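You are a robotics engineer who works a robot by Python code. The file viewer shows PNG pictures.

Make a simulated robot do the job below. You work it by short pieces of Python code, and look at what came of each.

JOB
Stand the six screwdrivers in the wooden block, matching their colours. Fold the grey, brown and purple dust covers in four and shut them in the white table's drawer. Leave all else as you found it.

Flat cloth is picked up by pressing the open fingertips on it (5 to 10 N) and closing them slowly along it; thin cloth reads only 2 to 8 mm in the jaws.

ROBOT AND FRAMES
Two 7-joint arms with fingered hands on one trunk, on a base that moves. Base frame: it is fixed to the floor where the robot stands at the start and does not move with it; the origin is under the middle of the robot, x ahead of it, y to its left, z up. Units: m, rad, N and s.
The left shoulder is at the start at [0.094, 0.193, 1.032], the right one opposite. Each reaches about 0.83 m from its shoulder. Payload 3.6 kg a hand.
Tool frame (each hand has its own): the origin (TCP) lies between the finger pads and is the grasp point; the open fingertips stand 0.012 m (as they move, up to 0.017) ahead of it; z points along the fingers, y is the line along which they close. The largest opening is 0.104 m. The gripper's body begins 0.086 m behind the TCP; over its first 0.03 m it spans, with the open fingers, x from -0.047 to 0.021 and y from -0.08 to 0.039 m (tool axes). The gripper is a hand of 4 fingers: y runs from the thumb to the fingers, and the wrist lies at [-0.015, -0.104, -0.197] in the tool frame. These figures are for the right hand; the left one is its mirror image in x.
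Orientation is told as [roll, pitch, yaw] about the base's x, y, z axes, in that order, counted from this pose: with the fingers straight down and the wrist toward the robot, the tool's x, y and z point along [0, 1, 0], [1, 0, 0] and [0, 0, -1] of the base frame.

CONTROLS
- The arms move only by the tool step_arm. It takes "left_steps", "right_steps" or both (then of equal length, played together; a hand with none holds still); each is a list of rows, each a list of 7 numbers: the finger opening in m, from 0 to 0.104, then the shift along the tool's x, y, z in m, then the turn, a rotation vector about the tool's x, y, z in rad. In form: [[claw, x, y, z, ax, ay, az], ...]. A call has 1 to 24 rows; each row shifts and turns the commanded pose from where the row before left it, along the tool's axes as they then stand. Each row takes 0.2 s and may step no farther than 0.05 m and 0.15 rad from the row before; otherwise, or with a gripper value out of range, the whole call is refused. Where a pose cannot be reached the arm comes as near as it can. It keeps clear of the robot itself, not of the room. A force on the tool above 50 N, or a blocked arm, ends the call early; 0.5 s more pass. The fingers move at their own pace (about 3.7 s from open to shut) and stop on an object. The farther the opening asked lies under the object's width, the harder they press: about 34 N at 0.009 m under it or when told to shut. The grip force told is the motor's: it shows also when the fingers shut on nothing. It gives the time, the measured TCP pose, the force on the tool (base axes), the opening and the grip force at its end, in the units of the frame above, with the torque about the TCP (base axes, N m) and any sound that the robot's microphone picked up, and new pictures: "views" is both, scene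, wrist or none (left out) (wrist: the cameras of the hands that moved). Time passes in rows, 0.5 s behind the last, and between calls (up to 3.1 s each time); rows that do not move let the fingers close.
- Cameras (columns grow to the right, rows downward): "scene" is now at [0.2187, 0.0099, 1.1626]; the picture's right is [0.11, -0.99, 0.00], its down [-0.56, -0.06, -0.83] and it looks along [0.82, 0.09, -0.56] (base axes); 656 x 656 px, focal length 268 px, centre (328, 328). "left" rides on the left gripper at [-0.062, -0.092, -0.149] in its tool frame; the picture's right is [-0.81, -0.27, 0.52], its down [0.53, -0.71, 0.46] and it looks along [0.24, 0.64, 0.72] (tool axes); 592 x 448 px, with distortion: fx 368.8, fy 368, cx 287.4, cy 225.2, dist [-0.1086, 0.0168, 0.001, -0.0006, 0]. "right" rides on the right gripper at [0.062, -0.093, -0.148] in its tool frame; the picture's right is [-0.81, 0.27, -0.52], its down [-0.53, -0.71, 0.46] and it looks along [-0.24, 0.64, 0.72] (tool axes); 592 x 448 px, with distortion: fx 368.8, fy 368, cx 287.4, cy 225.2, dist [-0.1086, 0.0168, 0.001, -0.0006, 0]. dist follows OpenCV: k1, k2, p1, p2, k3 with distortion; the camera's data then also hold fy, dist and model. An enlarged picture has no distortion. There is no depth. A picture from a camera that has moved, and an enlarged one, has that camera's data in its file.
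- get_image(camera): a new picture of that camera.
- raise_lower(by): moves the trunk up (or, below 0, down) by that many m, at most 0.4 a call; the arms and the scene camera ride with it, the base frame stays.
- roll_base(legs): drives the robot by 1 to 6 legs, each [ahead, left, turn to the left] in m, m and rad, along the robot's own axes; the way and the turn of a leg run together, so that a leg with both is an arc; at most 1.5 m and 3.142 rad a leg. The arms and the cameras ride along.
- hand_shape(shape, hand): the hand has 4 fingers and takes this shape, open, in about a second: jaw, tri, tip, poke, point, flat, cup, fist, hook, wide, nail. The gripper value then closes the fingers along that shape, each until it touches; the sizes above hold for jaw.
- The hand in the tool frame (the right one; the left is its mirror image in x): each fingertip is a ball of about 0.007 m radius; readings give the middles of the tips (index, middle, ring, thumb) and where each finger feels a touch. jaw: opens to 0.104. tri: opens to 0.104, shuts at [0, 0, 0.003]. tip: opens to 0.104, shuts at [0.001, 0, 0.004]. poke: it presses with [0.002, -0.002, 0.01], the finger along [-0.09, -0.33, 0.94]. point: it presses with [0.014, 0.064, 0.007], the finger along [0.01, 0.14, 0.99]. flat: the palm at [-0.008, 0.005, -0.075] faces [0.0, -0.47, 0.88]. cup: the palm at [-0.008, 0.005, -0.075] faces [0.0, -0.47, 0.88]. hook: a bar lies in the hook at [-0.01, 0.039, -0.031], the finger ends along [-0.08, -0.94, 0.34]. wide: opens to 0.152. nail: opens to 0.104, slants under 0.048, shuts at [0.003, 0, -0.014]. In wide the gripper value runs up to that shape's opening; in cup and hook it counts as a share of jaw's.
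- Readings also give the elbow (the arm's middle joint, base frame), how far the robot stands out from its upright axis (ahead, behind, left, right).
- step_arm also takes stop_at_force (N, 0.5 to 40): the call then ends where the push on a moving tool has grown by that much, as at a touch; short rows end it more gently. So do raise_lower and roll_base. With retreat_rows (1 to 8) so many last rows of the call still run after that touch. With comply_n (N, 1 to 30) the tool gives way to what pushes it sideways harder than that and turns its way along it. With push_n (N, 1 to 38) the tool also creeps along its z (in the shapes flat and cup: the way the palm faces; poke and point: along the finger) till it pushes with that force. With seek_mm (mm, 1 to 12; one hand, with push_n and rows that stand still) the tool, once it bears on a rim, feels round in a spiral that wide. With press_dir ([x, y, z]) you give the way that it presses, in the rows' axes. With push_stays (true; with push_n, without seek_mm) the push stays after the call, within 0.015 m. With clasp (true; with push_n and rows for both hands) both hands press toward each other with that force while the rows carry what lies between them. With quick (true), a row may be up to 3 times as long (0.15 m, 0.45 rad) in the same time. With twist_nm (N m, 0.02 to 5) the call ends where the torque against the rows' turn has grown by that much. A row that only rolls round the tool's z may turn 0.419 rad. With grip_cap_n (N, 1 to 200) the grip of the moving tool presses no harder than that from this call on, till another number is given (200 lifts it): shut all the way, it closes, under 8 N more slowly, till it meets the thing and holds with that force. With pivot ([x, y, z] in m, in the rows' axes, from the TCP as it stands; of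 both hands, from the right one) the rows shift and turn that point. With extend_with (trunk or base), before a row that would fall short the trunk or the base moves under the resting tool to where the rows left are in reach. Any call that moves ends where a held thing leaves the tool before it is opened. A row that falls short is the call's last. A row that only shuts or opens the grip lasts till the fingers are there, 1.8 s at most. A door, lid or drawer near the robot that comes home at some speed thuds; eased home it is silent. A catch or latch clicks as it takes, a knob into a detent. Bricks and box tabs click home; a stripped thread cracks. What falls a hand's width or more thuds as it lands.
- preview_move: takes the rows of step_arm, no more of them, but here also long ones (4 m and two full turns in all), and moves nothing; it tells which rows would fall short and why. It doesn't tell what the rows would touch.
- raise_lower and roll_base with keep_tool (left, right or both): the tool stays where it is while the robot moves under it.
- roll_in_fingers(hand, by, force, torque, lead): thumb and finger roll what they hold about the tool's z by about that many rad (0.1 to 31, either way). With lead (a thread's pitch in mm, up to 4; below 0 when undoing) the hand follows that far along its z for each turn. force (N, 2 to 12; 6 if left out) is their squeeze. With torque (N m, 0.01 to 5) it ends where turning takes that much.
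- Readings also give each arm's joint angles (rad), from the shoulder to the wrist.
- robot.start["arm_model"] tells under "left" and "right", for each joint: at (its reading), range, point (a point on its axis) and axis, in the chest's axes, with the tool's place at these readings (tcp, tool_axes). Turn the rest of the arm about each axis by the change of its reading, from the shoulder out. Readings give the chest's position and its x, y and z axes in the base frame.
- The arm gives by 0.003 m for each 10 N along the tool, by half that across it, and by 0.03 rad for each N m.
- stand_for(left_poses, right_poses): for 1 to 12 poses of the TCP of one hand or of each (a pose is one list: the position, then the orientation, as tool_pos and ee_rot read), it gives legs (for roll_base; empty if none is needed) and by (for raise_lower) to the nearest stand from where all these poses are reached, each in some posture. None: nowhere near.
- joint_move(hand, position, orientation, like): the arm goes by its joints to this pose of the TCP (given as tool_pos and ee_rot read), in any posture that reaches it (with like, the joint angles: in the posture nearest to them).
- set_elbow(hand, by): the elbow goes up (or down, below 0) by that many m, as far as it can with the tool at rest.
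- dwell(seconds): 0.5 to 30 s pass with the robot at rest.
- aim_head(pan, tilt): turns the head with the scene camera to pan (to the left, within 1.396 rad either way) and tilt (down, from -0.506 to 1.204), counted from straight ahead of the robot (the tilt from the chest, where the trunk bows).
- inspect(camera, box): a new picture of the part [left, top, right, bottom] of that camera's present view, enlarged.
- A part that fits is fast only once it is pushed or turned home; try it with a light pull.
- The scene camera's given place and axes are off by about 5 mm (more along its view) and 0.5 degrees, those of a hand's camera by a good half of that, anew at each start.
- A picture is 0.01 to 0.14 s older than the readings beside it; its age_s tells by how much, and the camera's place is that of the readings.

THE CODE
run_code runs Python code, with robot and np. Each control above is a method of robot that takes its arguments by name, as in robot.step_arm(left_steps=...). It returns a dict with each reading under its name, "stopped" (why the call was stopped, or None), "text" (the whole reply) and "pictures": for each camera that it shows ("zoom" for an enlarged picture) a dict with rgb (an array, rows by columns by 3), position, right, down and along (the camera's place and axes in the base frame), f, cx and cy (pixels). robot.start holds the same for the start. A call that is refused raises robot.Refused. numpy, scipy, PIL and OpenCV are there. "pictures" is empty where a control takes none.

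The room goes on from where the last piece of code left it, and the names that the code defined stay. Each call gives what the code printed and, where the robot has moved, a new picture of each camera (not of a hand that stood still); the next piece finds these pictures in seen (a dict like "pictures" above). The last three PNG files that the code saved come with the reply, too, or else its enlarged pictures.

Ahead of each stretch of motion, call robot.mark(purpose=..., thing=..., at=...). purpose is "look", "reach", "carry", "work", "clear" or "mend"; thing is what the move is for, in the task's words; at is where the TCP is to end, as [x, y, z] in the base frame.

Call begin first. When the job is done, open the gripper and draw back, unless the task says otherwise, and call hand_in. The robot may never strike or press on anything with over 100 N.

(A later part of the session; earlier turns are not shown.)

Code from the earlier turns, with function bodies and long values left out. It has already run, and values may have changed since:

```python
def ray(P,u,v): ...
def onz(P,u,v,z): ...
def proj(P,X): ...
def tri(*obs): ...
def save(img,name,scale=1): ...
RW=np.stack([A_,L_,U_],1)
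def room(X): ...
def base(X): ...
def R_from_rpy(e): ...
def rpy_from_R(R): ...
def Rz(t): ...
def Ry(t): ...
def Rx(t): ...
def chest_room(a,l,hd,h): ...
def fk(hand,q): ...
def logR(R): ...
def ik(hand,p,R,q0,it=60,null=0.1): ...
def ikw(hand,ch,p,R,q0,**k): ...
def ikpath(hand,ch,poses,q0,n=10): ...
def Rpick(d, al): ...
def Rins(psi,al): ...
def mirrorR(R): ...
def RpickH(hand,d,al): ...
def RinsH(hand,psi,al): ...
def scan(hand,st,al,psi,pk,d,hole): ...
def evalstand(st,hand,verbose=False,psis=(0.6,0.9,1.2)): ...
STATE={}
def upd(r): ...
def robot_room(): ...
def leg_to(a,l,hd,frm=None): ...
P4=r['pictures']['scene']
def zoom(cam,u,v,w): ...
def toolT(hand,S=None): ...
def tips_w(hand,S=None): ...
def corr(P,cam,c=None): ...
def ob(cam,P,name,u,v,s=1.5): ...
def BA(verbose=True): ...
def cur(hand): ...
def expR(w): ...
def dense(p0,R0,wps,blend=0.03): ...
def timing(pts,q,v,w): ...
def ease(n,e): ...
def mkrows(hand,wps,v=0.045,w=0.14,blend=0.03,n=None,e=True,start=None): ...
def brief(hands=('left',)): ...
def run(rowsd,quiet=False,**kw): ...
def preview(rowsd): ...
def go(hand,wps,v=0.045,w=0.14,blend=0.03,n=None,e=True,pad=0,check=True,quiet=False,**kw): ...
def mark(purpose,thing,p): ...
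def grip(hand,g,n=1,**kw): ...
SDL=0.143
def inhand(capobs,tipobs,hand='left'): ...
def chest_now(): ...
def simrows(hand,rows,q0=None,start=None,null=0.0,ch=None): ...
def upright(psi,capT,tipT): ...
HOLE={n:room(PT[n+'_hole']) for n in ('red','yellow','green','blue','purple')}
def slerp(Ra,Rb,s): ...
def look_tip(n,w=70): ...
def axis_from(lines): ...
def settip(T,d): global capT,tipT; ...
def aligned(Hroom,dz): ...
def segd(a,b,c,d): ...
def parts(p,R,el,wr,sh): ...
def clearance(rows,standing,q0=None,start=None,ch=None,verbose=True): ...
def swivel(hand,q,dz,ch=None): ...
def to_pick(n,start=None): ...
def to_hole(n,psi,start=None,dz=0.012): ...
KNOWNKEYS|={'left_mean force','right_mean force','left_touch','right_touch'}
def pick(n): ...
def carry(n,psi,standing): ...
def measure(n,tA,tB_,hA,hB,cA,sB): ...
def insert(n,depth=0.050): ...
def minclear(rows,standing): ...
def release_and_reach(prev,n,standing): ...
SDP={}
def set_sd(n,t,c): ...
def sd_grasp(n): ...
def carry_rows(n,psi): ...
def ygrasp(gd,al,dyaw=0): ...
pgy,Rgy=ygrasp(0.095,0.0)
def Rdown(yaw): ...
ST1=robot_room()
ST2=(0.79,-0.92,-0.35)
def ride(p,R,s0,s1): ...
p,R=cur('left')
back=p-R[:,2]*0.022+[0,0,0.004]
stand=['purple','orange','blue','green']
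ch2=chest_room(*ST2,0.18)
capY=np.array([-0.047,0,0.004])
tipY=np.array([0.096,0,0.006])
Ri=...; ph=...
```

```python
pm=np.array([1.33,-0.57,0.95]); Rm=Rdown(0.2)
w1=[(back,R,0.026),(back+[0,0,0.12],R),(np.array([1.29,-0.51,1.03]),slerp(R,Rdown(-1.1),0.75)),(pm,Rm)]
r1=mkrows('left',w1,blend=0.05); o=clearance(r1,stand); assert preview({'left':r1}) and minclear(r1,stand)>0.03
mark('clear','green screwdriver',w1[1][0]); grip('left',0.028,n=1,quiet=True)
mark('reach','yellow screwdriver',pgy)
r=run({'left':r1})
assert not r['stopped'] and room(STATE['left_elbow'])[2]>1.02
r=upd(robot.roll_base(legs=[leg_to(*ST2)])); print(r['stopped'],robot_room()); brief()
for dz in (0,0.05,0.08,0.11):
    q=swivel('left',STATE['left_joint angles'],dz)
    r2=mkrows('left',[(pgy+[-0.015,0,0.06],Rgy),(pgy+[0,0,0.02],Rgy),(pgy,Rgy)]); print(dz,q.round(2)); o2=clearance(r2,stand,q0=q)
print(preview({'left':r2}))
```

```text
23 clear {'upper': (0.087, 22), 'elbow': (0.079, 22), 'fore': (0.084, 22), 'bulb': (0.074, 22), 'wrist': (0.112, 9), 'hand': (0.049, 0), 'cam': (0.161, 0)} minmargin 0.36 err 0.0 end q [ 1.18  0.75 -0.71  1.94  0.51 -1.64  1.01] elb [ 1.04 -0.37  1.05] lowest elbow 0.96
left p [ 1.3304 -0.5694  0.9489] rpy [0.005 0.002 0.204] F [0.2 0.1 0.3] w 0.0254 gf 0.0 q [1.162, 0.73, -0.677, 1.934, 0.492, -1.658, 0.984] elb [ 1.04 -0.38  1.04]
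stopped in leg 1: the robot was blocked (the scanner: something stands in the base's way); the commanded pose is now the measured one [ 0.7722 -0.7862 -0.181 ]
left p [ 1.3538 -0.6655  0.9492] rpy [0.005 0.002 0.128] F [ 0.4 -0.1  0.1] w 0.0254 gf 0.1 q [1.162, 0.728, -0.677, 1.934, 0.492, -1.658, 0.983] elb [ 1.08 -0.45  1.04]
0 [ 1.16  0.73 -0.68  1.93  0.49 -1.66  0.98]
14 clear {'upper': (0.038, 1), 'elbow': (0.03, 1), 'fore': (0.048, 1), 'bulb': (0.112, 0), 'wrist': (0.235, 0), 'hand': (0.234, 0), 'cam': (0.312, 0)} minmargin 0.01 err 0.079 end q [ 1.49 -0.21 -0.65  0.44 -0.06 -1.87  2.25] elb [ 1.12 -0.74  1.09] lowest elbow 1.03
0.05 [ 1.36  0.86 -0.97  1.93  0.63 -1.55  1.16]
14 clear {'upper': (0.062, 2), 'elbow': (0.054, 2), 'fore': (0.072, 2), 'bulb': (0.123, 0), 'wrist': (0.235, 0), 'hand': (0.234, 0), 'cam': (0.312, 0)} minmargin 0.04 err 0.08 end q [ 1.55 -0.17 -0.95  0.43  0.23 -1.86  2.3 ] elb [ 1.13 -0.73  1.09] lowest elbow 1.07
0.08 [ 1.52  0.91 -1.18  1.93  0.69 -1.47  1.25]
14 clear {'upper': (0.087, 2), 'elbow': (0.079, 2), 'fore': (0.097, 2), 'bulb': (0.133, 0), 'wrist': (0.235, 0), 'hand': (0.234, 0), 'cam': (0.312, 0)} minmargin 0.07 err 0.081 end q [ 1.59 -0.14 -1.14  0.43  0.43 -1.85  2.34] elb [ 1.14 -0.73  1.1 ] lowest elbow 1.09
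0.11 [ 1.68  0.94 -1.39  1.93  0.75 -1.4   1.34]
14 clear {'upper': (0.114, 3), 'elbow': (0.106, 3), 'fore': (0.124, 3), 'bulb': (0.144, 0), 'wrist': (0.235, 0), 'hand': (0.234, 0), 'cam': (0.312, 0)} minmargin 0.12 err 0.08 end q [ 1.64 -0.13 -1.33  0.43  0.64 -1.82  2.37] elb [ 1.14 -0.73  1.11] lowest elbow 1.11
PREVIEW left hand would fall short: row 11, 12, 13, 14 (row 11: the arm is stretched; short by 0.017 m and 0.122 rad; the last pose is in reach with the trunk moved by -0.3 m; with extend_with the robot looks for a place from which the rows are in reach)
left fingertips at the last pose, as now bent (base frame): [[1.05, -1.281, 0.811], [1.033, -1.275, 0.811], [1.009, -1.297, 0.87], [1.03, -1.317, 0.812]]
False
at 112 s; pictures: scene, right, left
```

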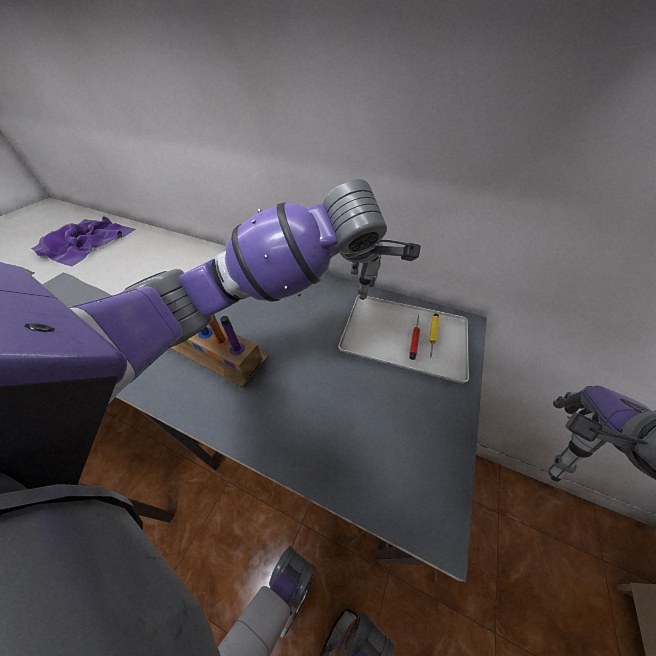

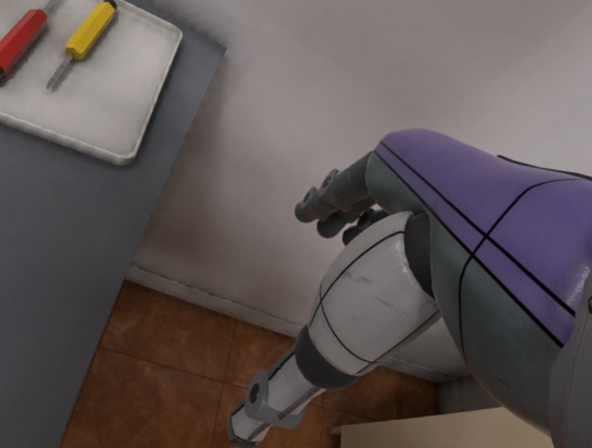

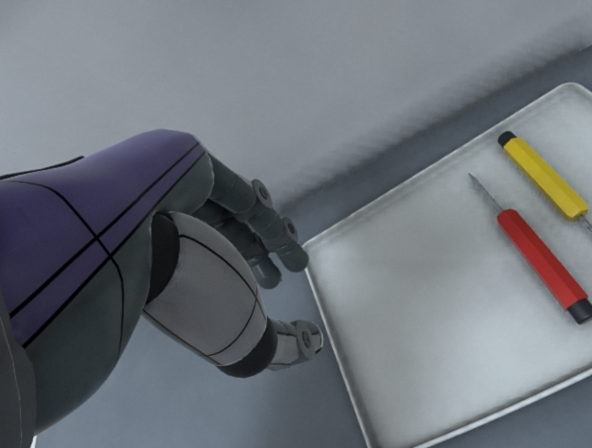

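```python
for st in [(0.755,-1.0,-0.2),(0.755,-1.05,-0.2),(0.755,-1.10,-0.2),(0.755,-1.05,-0.3),(0.78,-1.15,-0.2),(0.80,-1.2,-0.2)]:
  for h in (0.18,0.12):
    q,e,m,pts=ikw('left',chest_room(*st,h),pgy,Rgy,[1.6,0.4,-1.3,0.7,0.9,-1.7,2.2],it=50); print(st,h,q.round(2),round(e,3),round(m,2),pts[3].round(2))
Sf=corr(seen['scene'],'scene'); print('cabinet corner',room(onz(Sf,617,586,0.85)),room(onz(Sf,617,586,0.8)), 'floor', room(onz(corr(P4,'scene'),511,346,0)))
print(robot.stand_for(left_poses=[base(pgy).tolist()+rpy_from_R(RW@Rgy).tolist()]))
```

```text
(0.755, -1.0, -0.2) 0.18 [ 1.67  0.02 -1.26  0.03  0.62 -1.48  2.  ] 0.02 0.0 [ 1.14 -0.9   1.12]
(0.755, -1.0, -0.2) 0.12 [ 1.8   0.27 -1.45  0.55  0.85 -1.74  2.15] 0.0 0.27 [ 1.17 -0.83  1.07]
(0.755, -1.05, -0.2) 0.18 [ 1.65  0.14 -1.22  0.12  0.59 -1.47  1.96] 0.011 0.08 [ 1.15 -0.92  1.11]
(0.755, -1.05, -0.2) 0.12 [ 1.8   0.41 -1.48  0.67  0.88 -1.72  2.13] 0.0 0.29 [ 1.17 -0.84  1.07]
(0.755, -1.1, -0.2) 0.18 [ 1.65  0.2  -1.19  0.08  0.58 -1.4   1.88] 0.008 0.04 [ 1.15 -0.95  1.11]
(0.755, -1.1, -0.2) 0.12 [ 1.78  0.51 -1.45  0.71  0.86 -1.69  2.08] 0.0 0.32 [ 1.16 -0.86  1.07]
(0.755, -1.05, -0.3) 0.18 [ 1.58  0.42 -1.26  0.49  0.69 -1.6   2.08] 0.0 0.4 [ 1.16 -0.87  1.1 ]
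(0.755, -1.05, -0.3) 0.12 [ 1.81  0.62 -1.57  0.87  0.99 -1.73  2.23] 0.0 0.27 [ 1.18 -0.81  1.08]
(0.78, -1.15, -0.2) 0.18 [ 1.55  0.55 -1.27  0.64  0.7  -1.57  2.02] 0.0 0.44 [ 1.16 -0.89  1.1 ]
(0.78, -1.15, -0.2) 0.12 [ 1.78  0.72 -1.51  0.95  0.92 -1.69  2.13] 0.0 0.32 [ 1.16 -0.84  1.08]
(0.8, -1.2, -0.2) 0.18 [ 1.51  0.72 -1.29  0.81  0.74 -1.56  2.02] 0.0 0.45 [ 1.16 -0.89  1.1 ]
(0.8, -1.2, -0.2) 0.12 [ 1.74  0.86 -1.48  1.07  0.9  -1.66  2.1 ] 0.0 0.34 [ 1.16 -0.85  1.08]
cabinet corner [ 1.0552 -1.1074  0.85  ] [ 1.0688 -1.1437  0.8   ] floor [ 1.2945 -1.7491  0.    ]
{'stopped': None, 'text': 'legs: [[0.3, -0.45, 0.0]]\nby: 0.0', 'legs': [[0.3, -0.45, 0.0]], 'by': 0.0, 'pictures': {}}
at 112 s; pictures: scene
```

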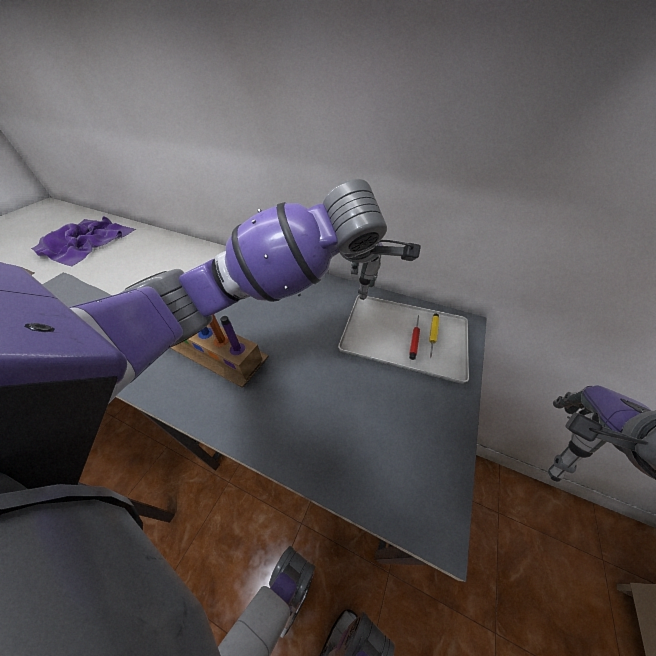

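```python
ST2=(0.757,-1.07,-0.31)
mark('reach','yellow screwdriver',pgy)
r=upd(robot.roll_base(legs=[leg_to(*ST2)])); print(r['stopped'],robot_room()); brief()
for dz in (0,0.05,0.08):
    q=swivel('left',STATE['left_joint angles'],dz)
    r2=mkrows('left',[(pgy+[-0.015,0,0.06],Rgy),(pgy+[0,0,0.02],Rgy),(pgy,Rgy)]); print(dz,q.round(2)); o2=clearance(r2,stand,q0=q)
print(preview({'left':r2}))
```

```text
stopped in leg 1: the robot was blocked (the scanner: something stands in the base's way); the commanded pose is now the measured one [ 0.7757 -0.7866 -0.181 ]
left p [ 1.3536 -0.6666  0.9492] rpy [0.004 0.002 0.128] F [0.1 0.1 0.3] w 0.0254 gf 0.1 q [1.162, 0.728, -0.677, 1.934, 0.492, -1.658, 0.983] elb [ 1.08 -0.45  1.04]
0 [ 1.16  0.73 -0.68  1.93  0.49 -1.66  0.98]
14 clear {'upper': (0.039, 1), 'elbow': (0.031, 1), 'fore': (0.049, 1), 'bulb': (0.113, 0), 'wrist': (0.235, 0), 'hand': (0.235, 0), 'cam': (0.313, 0)} minmargin 0.01 err 0.075 end q [ 1.44 -0.18 -0.64  0.57 -0.06 -1.88  2.23] elb [ 1.12 -0.73  1.07] lowest elbow 1.03
0.05 [ 1.36  0.86 -0.97  1.93  0.63 -1.55  1.16]
14 clear {'upper': (0.062, 2), 'elbow': (0.054, 2), 'fore': (0.072, 2), 'bulb': (0.123, 0), 'wrist': (0.235, 0), 'hand': (0.235, 0), 'cam': (0.313, 0)} minmargin 0.04 err 0.077 end q [ 1.51 -0.12 -0.94  0.56  0.24 -1.88  2.32] elb [ 1.13 -0.72  1.08] lowest elbow 1.07
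0.08 [ 1.52  0.91 -1.18  1.93  0.69 -1.47  1.25]
14 clear {'upper': (0.087, 2), 'elbow': (0.079, 2), 'fore': (0.097, 2), 'bulb': (0.133, 0), 'wrist': (0.235, 0), 'hand': (0.235, 0), 'cam': (0.313, 0)} minmargin 0.07 err 0.078 end q [ 1.56 -0.09 -1.14  0.55  0.45 -1.87  2.37] elb [ 1.14 -0.72  1.09] lowest elbow 1.09
PREVIEW left hand would fall short: row 11, 12, 13, 14 (row 11: the arm is stretched; short by 0.019 m and 0.14 rad; the last pose is in reach with the trunk moved by -0.3 m; with extend_with the robot looks for a place from which the rows are in reach)
left fingertips at the last pose, as now bent (base frame): [[1.05, -1.28, 0.811], [1.033, -1.275, 0.811], [1.01, -1.297, 0.87], [1.03, -1.317, 0.812]]
False
at 114 s; pictures: scene
```

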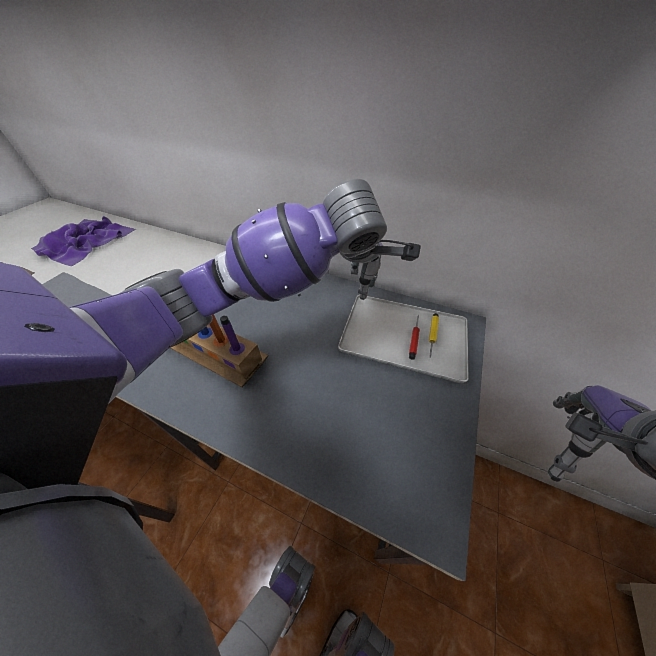

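```python
a0=robot_room(); W1=(0.70,-0.84,-0.16); W2=(0.70,-1.18,-0.2); ST2=(0.775,-1.21,-0.25)
legs=[leg_to(*W1),leg_to(*W2,frm=W1),leg_to(*ST2,frm=W2)]; print(legs)
r=upd(robot.roll_base(legs=legs)); print(r['stopped'],robot_room()); brief()
for dz in (0,0.05,0.08):
    q=swivel('left',STATE['left_joint angles'],dz)
    r2=mkrows('left',[(pgy+[-0.015,0,0.06],Rgy),(pgy+[0,0,0.02],Rgy),(pgy,Rgy)]); print(dz,q.round(2)); o2=clearance(r2,stand,q0=q)
print(preview({'left':r2}))
```

```text
[[-0.0654909195065572, -0.06549750572189093, 0.021000000000000046], [0.06087411315782623, -0.33452915704572966, -0.04000000000000001], [0.07981106228664694, -0.012512149360350116, -0.04999999999999999]]
None [ 0.7741 -1.2055 -0.243 ]
left p [ 1.3607 -1.1208  0.9495] rpy [0.003 0.    0.063] F [0.1 0.  0.3] w 0.0254 gf 0.0 q [1.162, 0.728, -0.677, 1.934, 0.492, -1.658, 0.981] elb [ 1.1  -0.89  1.04]
0 [ 1.16  0.73 -0.68  1.93  0.49 -1.66  0.98]
14 clear {'upper': (0.36, 4), 'elbow': (0.352, 4), 'fore': (0.37, 4), 'bulb': (0.417, 10), 'wrist': (0.479, 13), 'hand': (0.406, 11), 'cam': (0.531, 11)} minmargin 0.14 err 0.0 end q [ 1.37  0.54 -0.52  0.56  0.1  -1.54  1.74] elb [ 1.15 -0.95  1.07] lowest elbow 1.04
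0.05 [ 1.36  0.86 -0.97  1.93  0.63 -1.55  1.16]
14 clear {'upper': (0.347, 4), 'elbow': (0.339, 4), 'fore': (0.357, 4), 'bulb': (0.412, 10), 'wrist': (0.479, 13), 'hand': (0.406, 11), 'cam': (0.531, 11)} minmargin 0.21 err 0.0 end q [ 1.43  0.61 -0.86  0.56  0.39 -1.52  1.83] elb [ 1.15 -0.94  1.08] lowest elbow 1.08
0.08 [ 1.52  0.91 -1.18  1.93  0.69 -1.47  1.25]
14 clear {'upper': (0.349, 5), 'elbow': (0.341, 5), 'fore': (0.359, 5), 'bulb': (0.411, 10), 'wrist': (0.479, 13), 'hand': (0.406, 11), 'cam': (0.531, 11)} minmargin 0.27 err 0.0 end q [ 1.49  0.64 -1.09  0.56  0.58 -1.49  1.88] elb [ 1.15 -0.93  1.09] lowest elbow 1.09
True
at 120 s; pictures: scene, right, left
```

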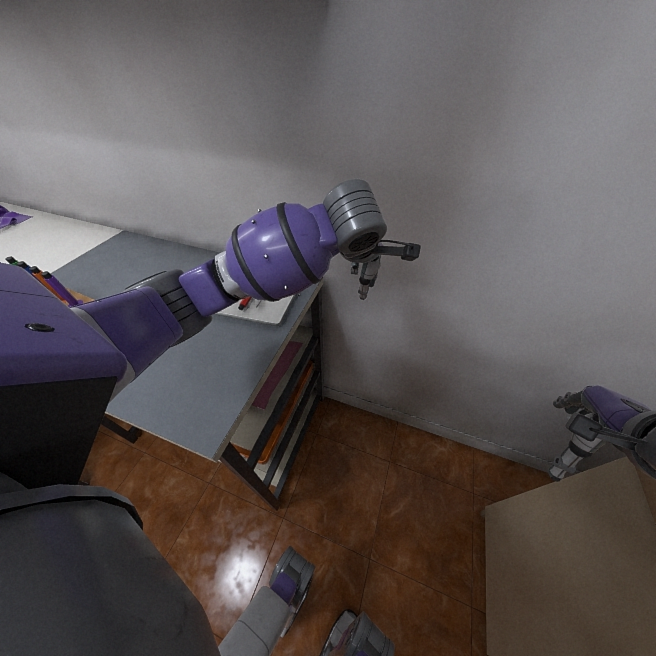

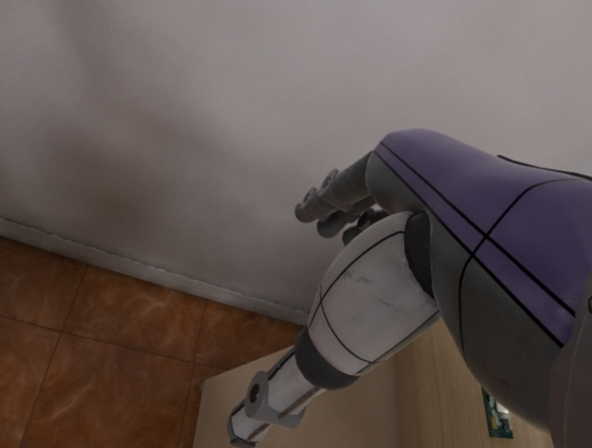

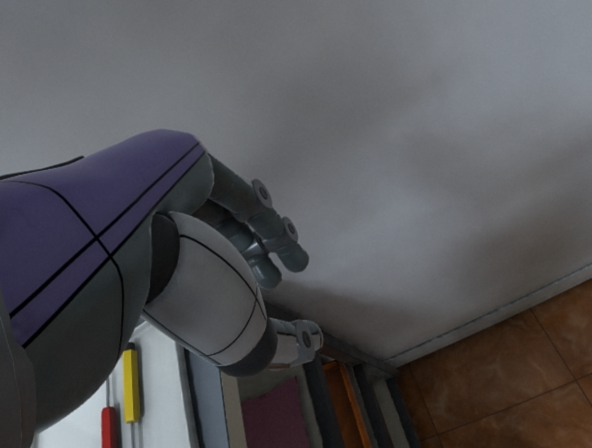

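```python
PM2=cur('left')
r=go('left',[(pgy+[-0.015,0,0.07],Rgy,0.026),(pgy+[0,0,0.022],Rgy)],w=0.13)
Lz=corr(zoom('left',270,330,260),'left'); t,d=SDP['yellow']; print(proj(Lz,base(t-d*SDL)),proj(Lz,base(t)))
Sz=corr(zoom('scene',*proj(corr(seen['scene'],'scene'),base(pgy))[0],90),'scene'); print(proj(Sz,base(t-d*SDL)),proj(Sz,base(t)))
```

```text
stopped: None {'stops so far': 2}
left p [ 1.4364 -0.8314  0.8381] rpy [ 0.    -0.002  1.658] F [0.  0.2 0.1] w 0.0254 gf 0.0 q [1.349, 0.569, -0.475, 0.674, 0.072, -1.628, 1.717] elb [ 1.14 -0.94  1.07]
[[564.2301  83.3167]] [[109.3616 342.7674]]
[[372.6824 262.6813]] [[221.1085 498.228 ]]
at 123 s; pictures: scene, left, 197_zoom.png, 198_zoom.png
```

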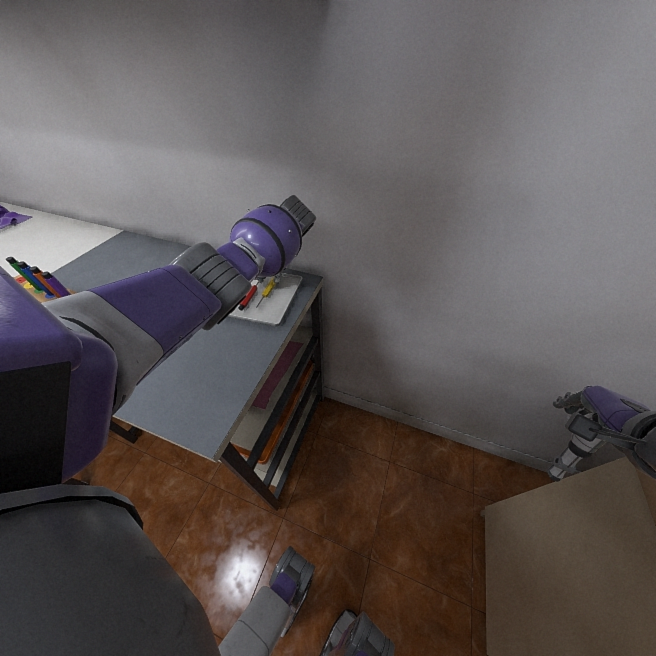

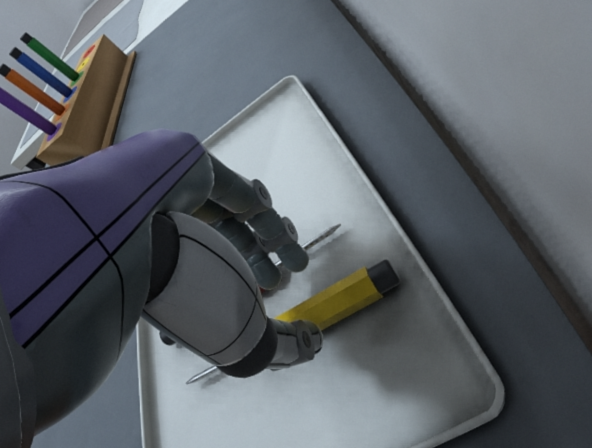

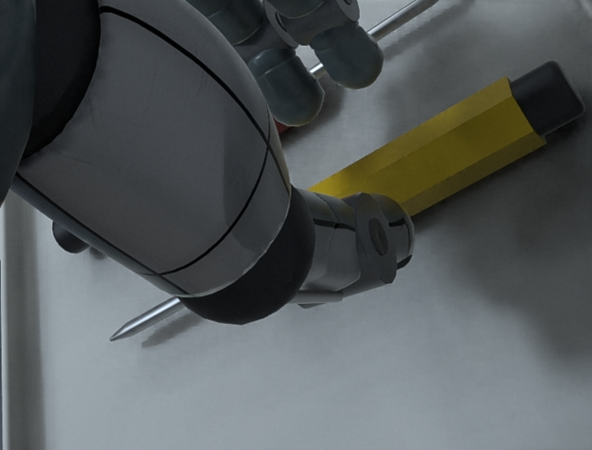

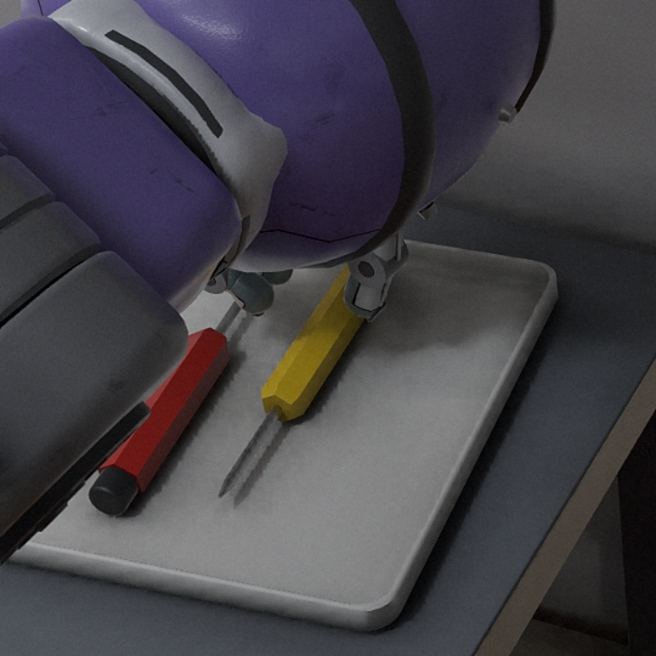

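```python
KNOWNKEYS|={'stops so far'}
r=go('left',[(pgy,Rgy,0.026)],n=5,stop_at_force=5)
r=grip('left',0.0,n=2,grip_cap_n=12); print(r.get('left_touch'),STATE['left_fingertips'])
```

```text
left p [ 1.4368 -0.8325  0.8161] rpy [-0.002 -0.002  1.657] F [ 0.4 -0.1  2.5] w 0.0254 gf 0.0 q [1.363, 0.532, -0.482, 0.567, 0.056, -1.543, 1.735] elb [ 1.15 -0.95  1.07]
left p [ 1.4368 -0.8324  0.8161] rpy [-0.002 -0.002  1.657] F [1.1 0.1 3.6] w 0.0113 gf 11.9 q [1.363, 0.532, -0.482, 0.567, 0.056, -1.543, 1.735] elb [ 1.15 -0.95  1.07]
[[-0.0087, 0.0079, 0.0054], [0.0089, 0.0072, 0.0042], None, [-0.0002, -0.0111, 0.0052]] [[-0.0086, 0.0121, 0.0031], [0.0084, 0.0131, 0.0044], [0.0244, -0.0064, -0.0607], [-0.0002, -0.0153, 0.0036]]
at 126 s; pictures: scene, left
```

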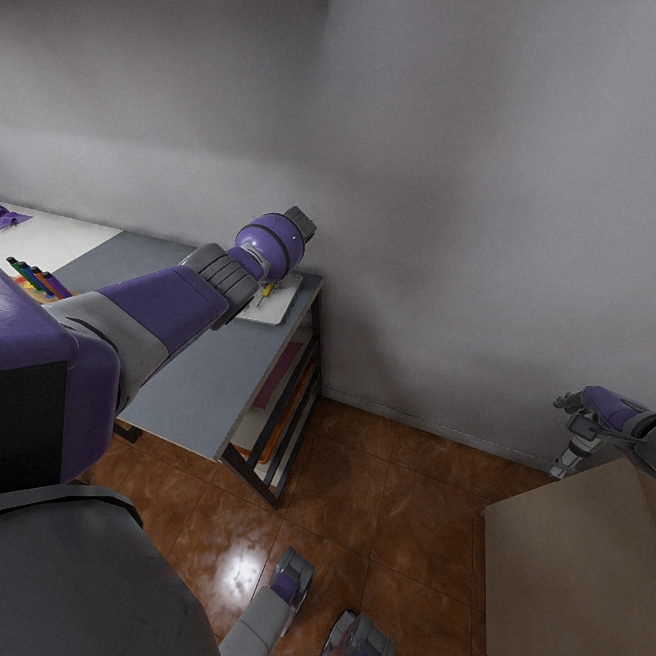

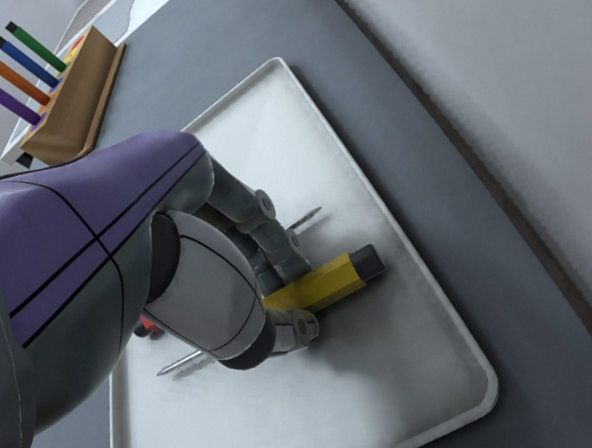

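```python
tipT=np.array([0.096,-0.001,0.007]); capT=np.array([-0.047,-0.001,0.005])
STB=(0.745,-0.70,-0.08); here=robot_room()
Ri=upright(0.9,capT,tipT); ph=HOLE['yellow']+[0,0,0.012]-Ri@tipT
tgt=(np.array([1.28,-0.50,1.05]),slerp(Ri,Rdown(-1.2),0.8)); s=ride(*tgt,STB,here); print(s[0])
p0,R0=cur('left')
r1=mkrows('left',[(p0+[0,0,0.025],R0)],n=3,e=False)+mkrows('left',[(p0+[-0.02,0,0.08],R0),(np.array([1.37,-1.05,0.96]),Rdown(0.2)),s],start=(p0+[0,0,0.025],R0),blend=0.05)
o=clearance(r1,stand); chB=chest_room(*STB,0.18)
r2=mkrows('left',[(np.r_[ph[:2],1.07],Ri),(ph,Ri),(ph-[0,0,0.06],Ri)],start=tgt,blend=0.05); o2=clearance(r2,stand,q0=o[-1][1],start=tgt,ch=chB)
print(preview({'left':r1}))
```

```text
[ 1.3347 -1.0951  1.05  ]
26 clear {'upper': (0.318, 20), 'elbow': (0.31, 20), 'fore': (0.328, 20), 'bulb': (0.39, 22), 'wrist': (0.481, 0), 'hand': (0.407, 3), 'cam': (0.532, 3)} minmargin 0.11 err 0.0 end q [ 1.1   0.93 -0.27  1.67  1.68 -1.36 -0.37] elb [ 1.08 -0.83  1.08] lowest elbow 1.04
18 clear {'upper': (0.171, 0), 'elbow': (0.163, 0), 'fore': (0.14, 0), 'bulb': (0.12, 0), 'wrist': (0.133, 5), 'hand': (0.065, 17), 'cam': (0.159, 17)} minmargin 0.6 err 0.0 end q [ 0.05  0.37  0.79  1.53  2.12 -0.92 -0.06] elb [ 0.75 -0.37  0.94] lowest elbow 0.94
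True
at 126 s; pictures: scene
```

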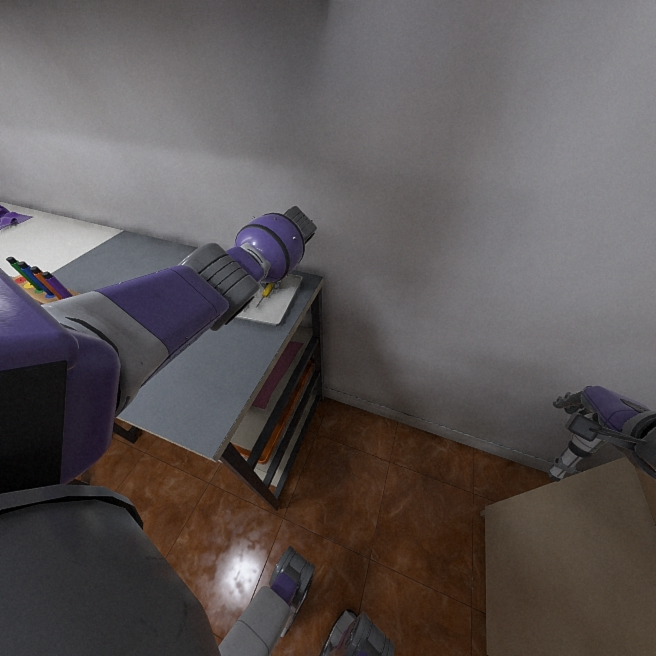

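```python
mark('carry','yellow screwdriver',ph)
r=run({'left':r1}); print(r.get('left_touch')); assert not r['stopped']
W2=(0.695,-1.17,-0.2); W1=(0.70,-0.80,-0.12); STB=(0.755,-0.745,-0.1)
r=upd(robot.roll_base(legs=[leg_to(*W2),leg_to(*W1,frm=W2),leg_to(*STB,frm=W1)])); print(r['stopped'],robot_room()); brief(); assert not r['stopped']
r2=mkrows('left',[(np.r_[ph[:2],1.07],Ri),(ph,Ri)],blend=0.05); o2=clearance(r2,stand)
assert minclear(r2,stand)>0.02 and min(x[3] for x in o2)>0.2 and preview({'left':r2})
r=run({'left':r2}); print(r.get('left_touch'))
A,B=look_tip('yellow')
```

```text
left p [ 1.3342 -1.0942  1.0499] rpy [-0.257 -0.251 -1.04 ] F [ 0.2  0.2 -0.1] w 0.0113 gf 12.1 q [1.103, 0.949, -0.283, 1.674, 1.7, -1.342, -0.37] elb [ 1.08 -0.83  1.08]
[[-0.0083, 0.0073, 0.0048], [0.0082, 0.0083, 0.0042], None, [0.0004, -0.0104, 0.005]]
None [ 0.7541 -0.7481 -0.107 ]
left p [ 1.2974 -0.5634  1.0493] rpy [-0.257 -0.249 -0.902] F [ 0.2 -0.  -0.2] w 0.0117 gf 12.1 q [1.103, 0.949, -0.283, 1.674, 1.698, -1.342, -0.368] elb [ 1.01 -0.33  1.08]
17 clear {'upper': (0.151, 0), 'elbow': (0.143, 0), 'fore': (0.128, 5), 'bulb': (0.112, 3), 'wrist': (0.115, 6), 'hand': (0.065, 16), 'cam': (0.171, 6)} minmargin 0.66 err 0.0 end q [-0.05  0.5   0.93  1.54  2.2  -0.95  0.05] elb [ 0.75 -0.38  0.97] lowest elbow 0.97
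left p [ 1.1695 -0.2759  0.9704] rpy [-1.559  0.     0.67 ] F [ 0.1  0.  -0.5] w 0.0101 gf 12.3 q [-0.026, 0.485, 0.946, 1.538, 2.162, -0.972, 0.072] elb [ 0.76 -0.39  0.96]
[[-0.0089, 0.0069, 0.0046], [0.0097, 0.0081, 0.0044], None, [0.0, -0.0111, 0.0049]]
pred scene tip [381.2 446.3] hole [389.  465.7] cap [235.9 130.9]
pred left tip [337.8 201.1] hole [272.  232.5]
at 142 s; pictures: scene, right, left, 213_zoom.png, 214_zoom.png
```

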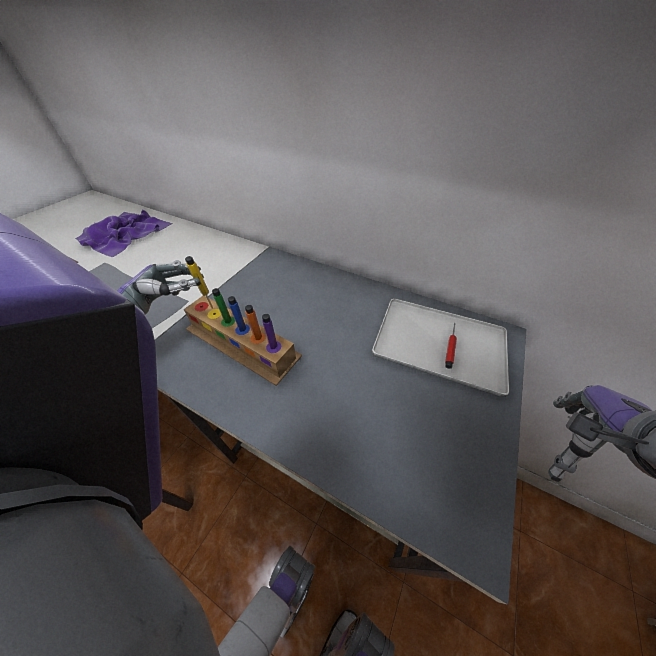

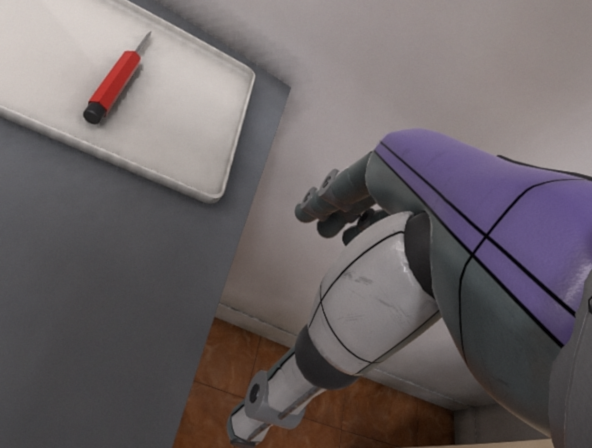

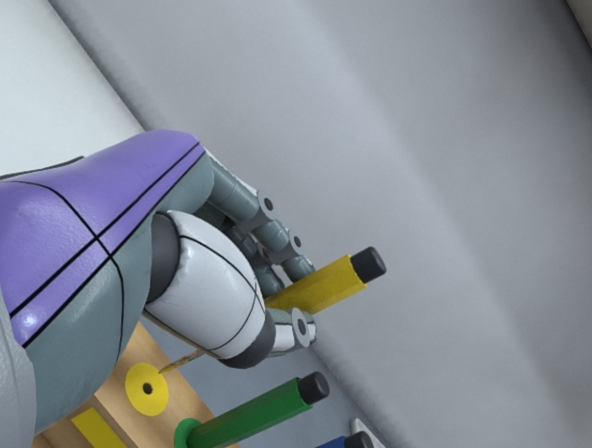

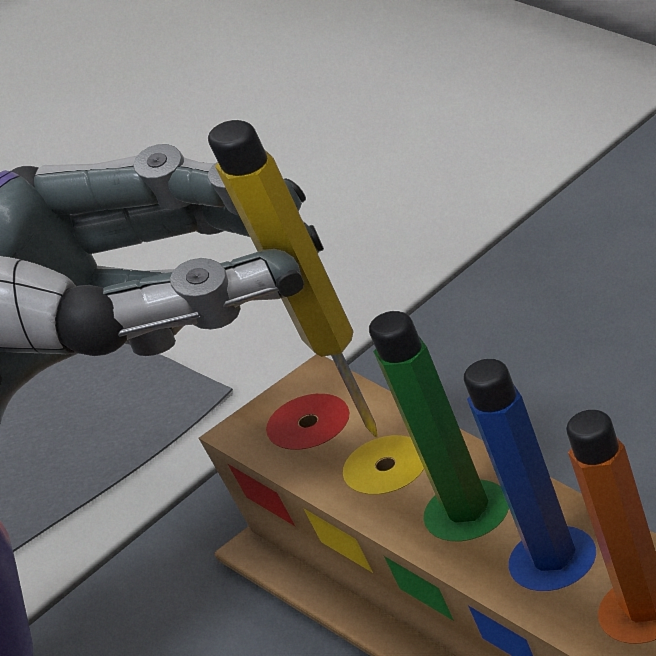

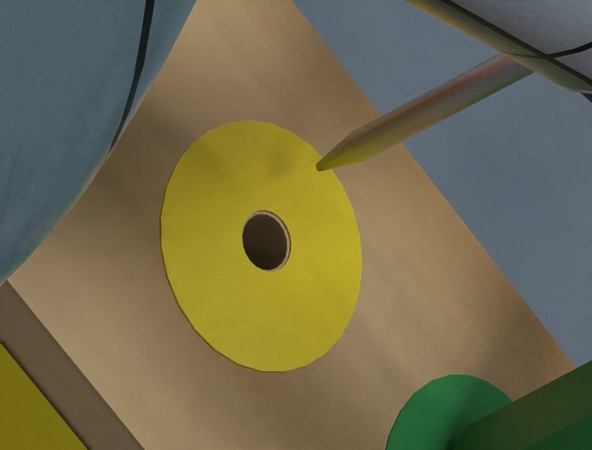

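```python
measure('yellow',(376,437),(317,168),(385.5,464),(266.5,240.5),(231,133),(517,63))
p,R=cur('left'); off=p+R@tipT-HOLE['yellow']
if np.linalg.norm(off[:2])<0.0065:
    r=insert('yellow',0.047); A,B=look_tip('yellow')
```

```text
T [ 1.1744 -0.2762  0.8743] [0.0007, 0.0007] H [ 1.1711 -0.2799  0.864 ] [0.0008, 0.0008] tip-hole [0.0033 0.0036 0.0103] axis [-0.0365 -0.0404  0.9985]
in hand [0.0961 0.0036 0.0045] [-0.0467 -0.004   0.0041]
left p [ 1.17   -0.275   0.9135] rpy [-1.567  0.054  0.67 ] F [ 0.3  0.1 -0.3] w 0.0101 gf 11.5 q [0.045, 0.461, 0.895, 1.365, 2.159, -1.038, -0.033] elb [ 0.77 -0.4   0.95]
tip depth [ 0.0003  0.0007 -0.0466]
pred scene tip [378.6 435.9] hole [343.2 358.5] cap [253.5 163.6]
pred left tip [162.  288.2] hole [451.1 142.9]
at 145 s; pictures: scene, left, 219_zoom.png, 220_zoom.png
```

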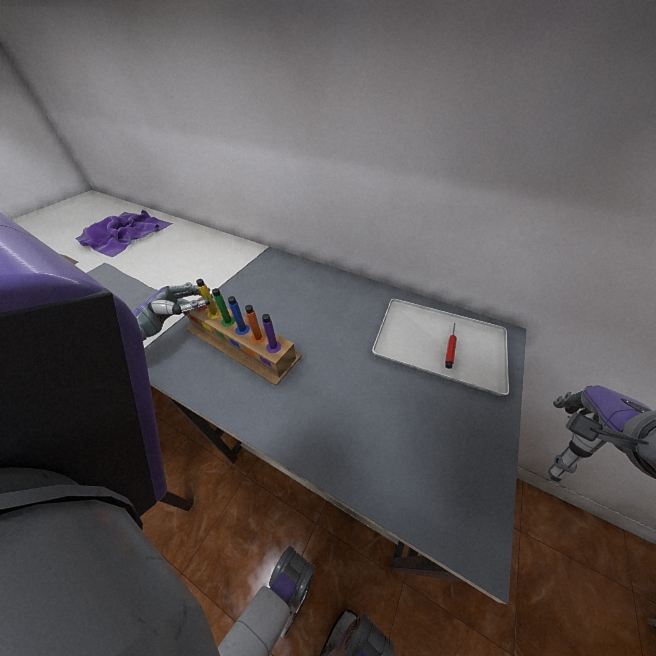

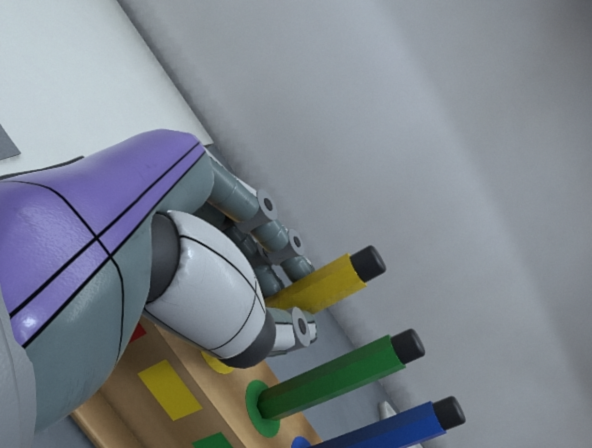

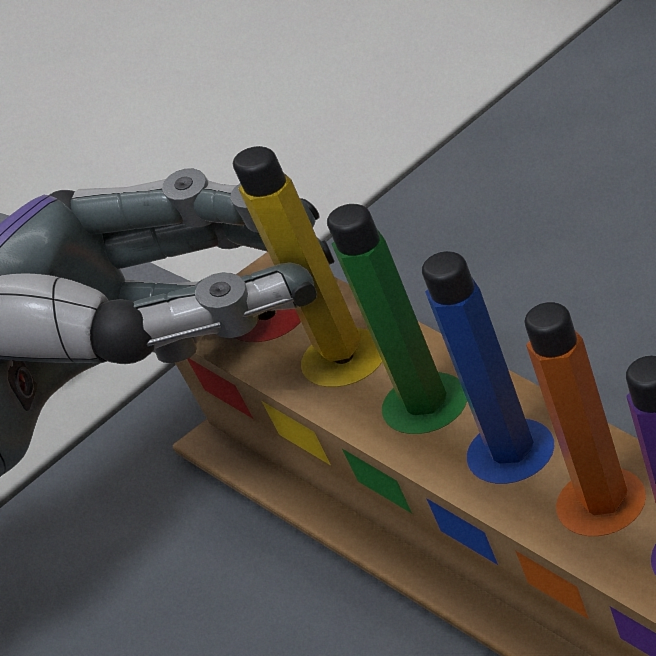

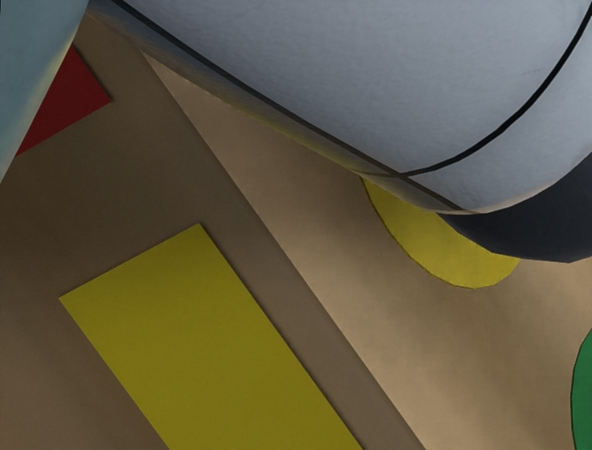

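```python
stand=['purple','orange','blue','green','yellow']
release_and_reach('yellow','red',stand)
Lz=corr(zoom('left',270,330,260),'left'); t,d=SDP['red']; print(proj(Lz,base(t-d*SDL)),proj(Lz,base(t)))
Rz_=corr(zoom('right',120,80,200),'right'); print(proj(Rz_,base(t-d*SDL)),proj(Rz_,base(t)))
```

```text
26 clear {'upper': (0.055, 20), 'elbow': (0.047, 20), 'fore': (0.061, 20), 'bulb': (0.078, 13), 'wrist': (0.072, 10), 'hand': (0.046, 6), 'cam': (0.148, 11)} minmargin 0.58 err 0.0 end q [ 1.38  0.17 -0.84  0.83  1.27 -1.14 -1.07] elb [ 1.11 -0.56  1.04] lowest elbow 0.96
left p [ 1.3674 -0.7983  0.8357] rpy [ 0.051  0.    -1.478] F [ 0.3 -0.2  0.5] w 0.0273 gf 0.0 q [1.379, 0.183, -0.796, 0.894, 1.229, -1.19, -1.031] elb [ 1.11 -0.56  1.05]
[[537.3964  84.4046]] [[104.1051 350.5469]]
[[243.9705 338.0934]] [[399.0336 108.204 ]]
at 152 s; pictures: scene, left, 226_zoom.png, 227_zoom.png
```

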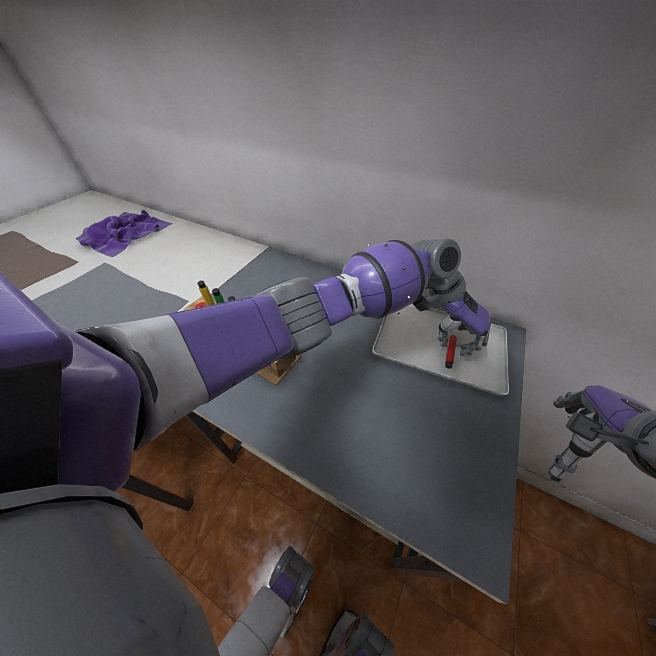

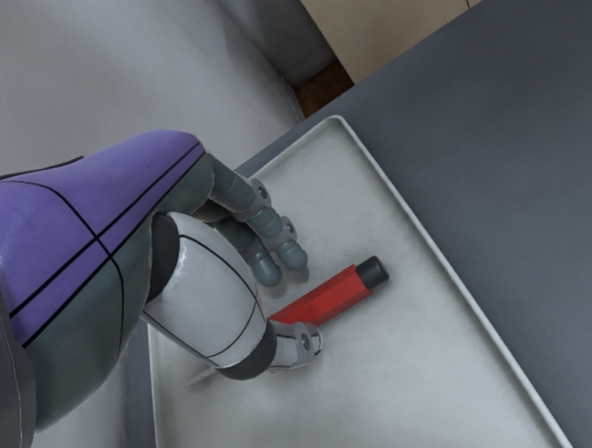

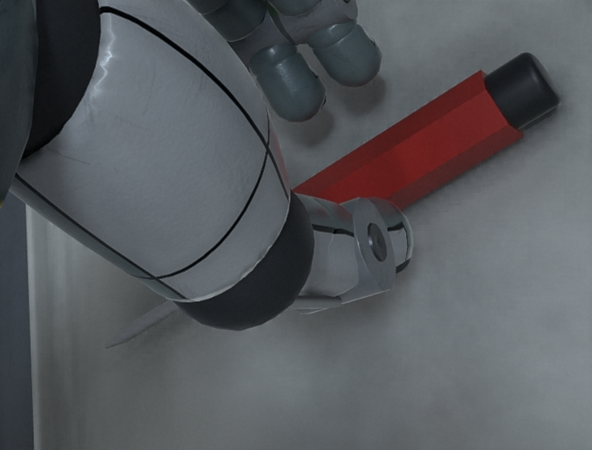

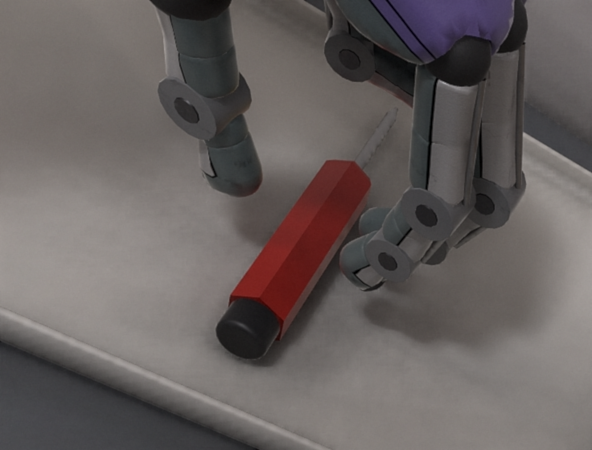

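```python
pg,Rg=sd_grasp('red'); pg=pg+[-0.001,-0.0007,0]
r=go('left',[(pg,Rg,0.026)],n=5,stop_at_force=5)
r=grip('left',0.0,n=2,grip_cap_n=12); print(r.get('left_touch'))
assert STATE['left_grip_force']>10
tipT=np.array([0.102,0.001,0.011]); capT=np.array([-0.041,-0.001,0.003])
rows=carry_rows('red',0.9); o=clearance(rows,stand)
assert minclear(rows,stand)>0.02 and min(x[3] for x in o)>0.2 and preview({'left':rows})
mark('carry','red screwdriver',o[-1][0])
r=run({'left':rows}); print(r.get('left_touch'))
if not r['stopped']: A,B=look_tip('red')
```

```text
left p [ 1.3655 -0.7988  0.8165] rpy [ 0.051 -0.002 -1.468] F [ 0.5 -0.9  4.2] w 0.0265 gf 0.1 q [1.356, 0.169, -0.792, 0.855, 1.223, -1.152, -1.061] elb [ 1.1  -0.56  1.04]
left p [ 1.3653 -0.7988  0.8168] rpy [ 0.051  0.    -1.468] F [-0.3  0.6  4.9] w 0.0105 gf 11.7 q [1.356, 0.169, -0.794, 0.857, 1.222, -1.154, -1.059] elb [ 1.1  -0.56  1.04]
[[-0.0078, 0.0072, 0.0045], [0.0077, 0.0068, 0.0058], None, [0.0002, -0.0115, 0.0037]]
27 clear {'upper': (0.049, 5), 'elbow': (0.041, 5), 'fore': (0.055, 6), 'bulb': (0.069, 7), 'wrist': (0.096, 15), 'hand': (0.066, 26), 'cam': (0.169, 14)} minmargin 0.58 err 0.0 end q [ 0.03  0.6   0.99  1.37  2.13 -1.07  0.08] elb [ 0.78 -0.36  0.98] lowest elbow 0.98
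left p [ 1.175  -0.2301  0.9753] rpy [-1.513  0.014  0.667] F [ 0.1  0.  -0.2] w 0.0117 gf 12.0 q [0.019, 0.614, 0.974, 1.351, 2.159, -1.059, 0.059] elb [ 0.78 -0.36  0.98]
[[-0.009, 0.0072, 0.0048], [0.0089, 0.0074, 0.006], None, [-0.0001, -0.0106, 0.0053]]
pred scene tip [389.  449.4] hole [396.3 470.9] cap [235.2 135.8]
pred left tip [330.9 190.9] hole [280.  237.5]
at 163 s; pictures: scene, left, 237_zoom.png, 238_zoom.png
```

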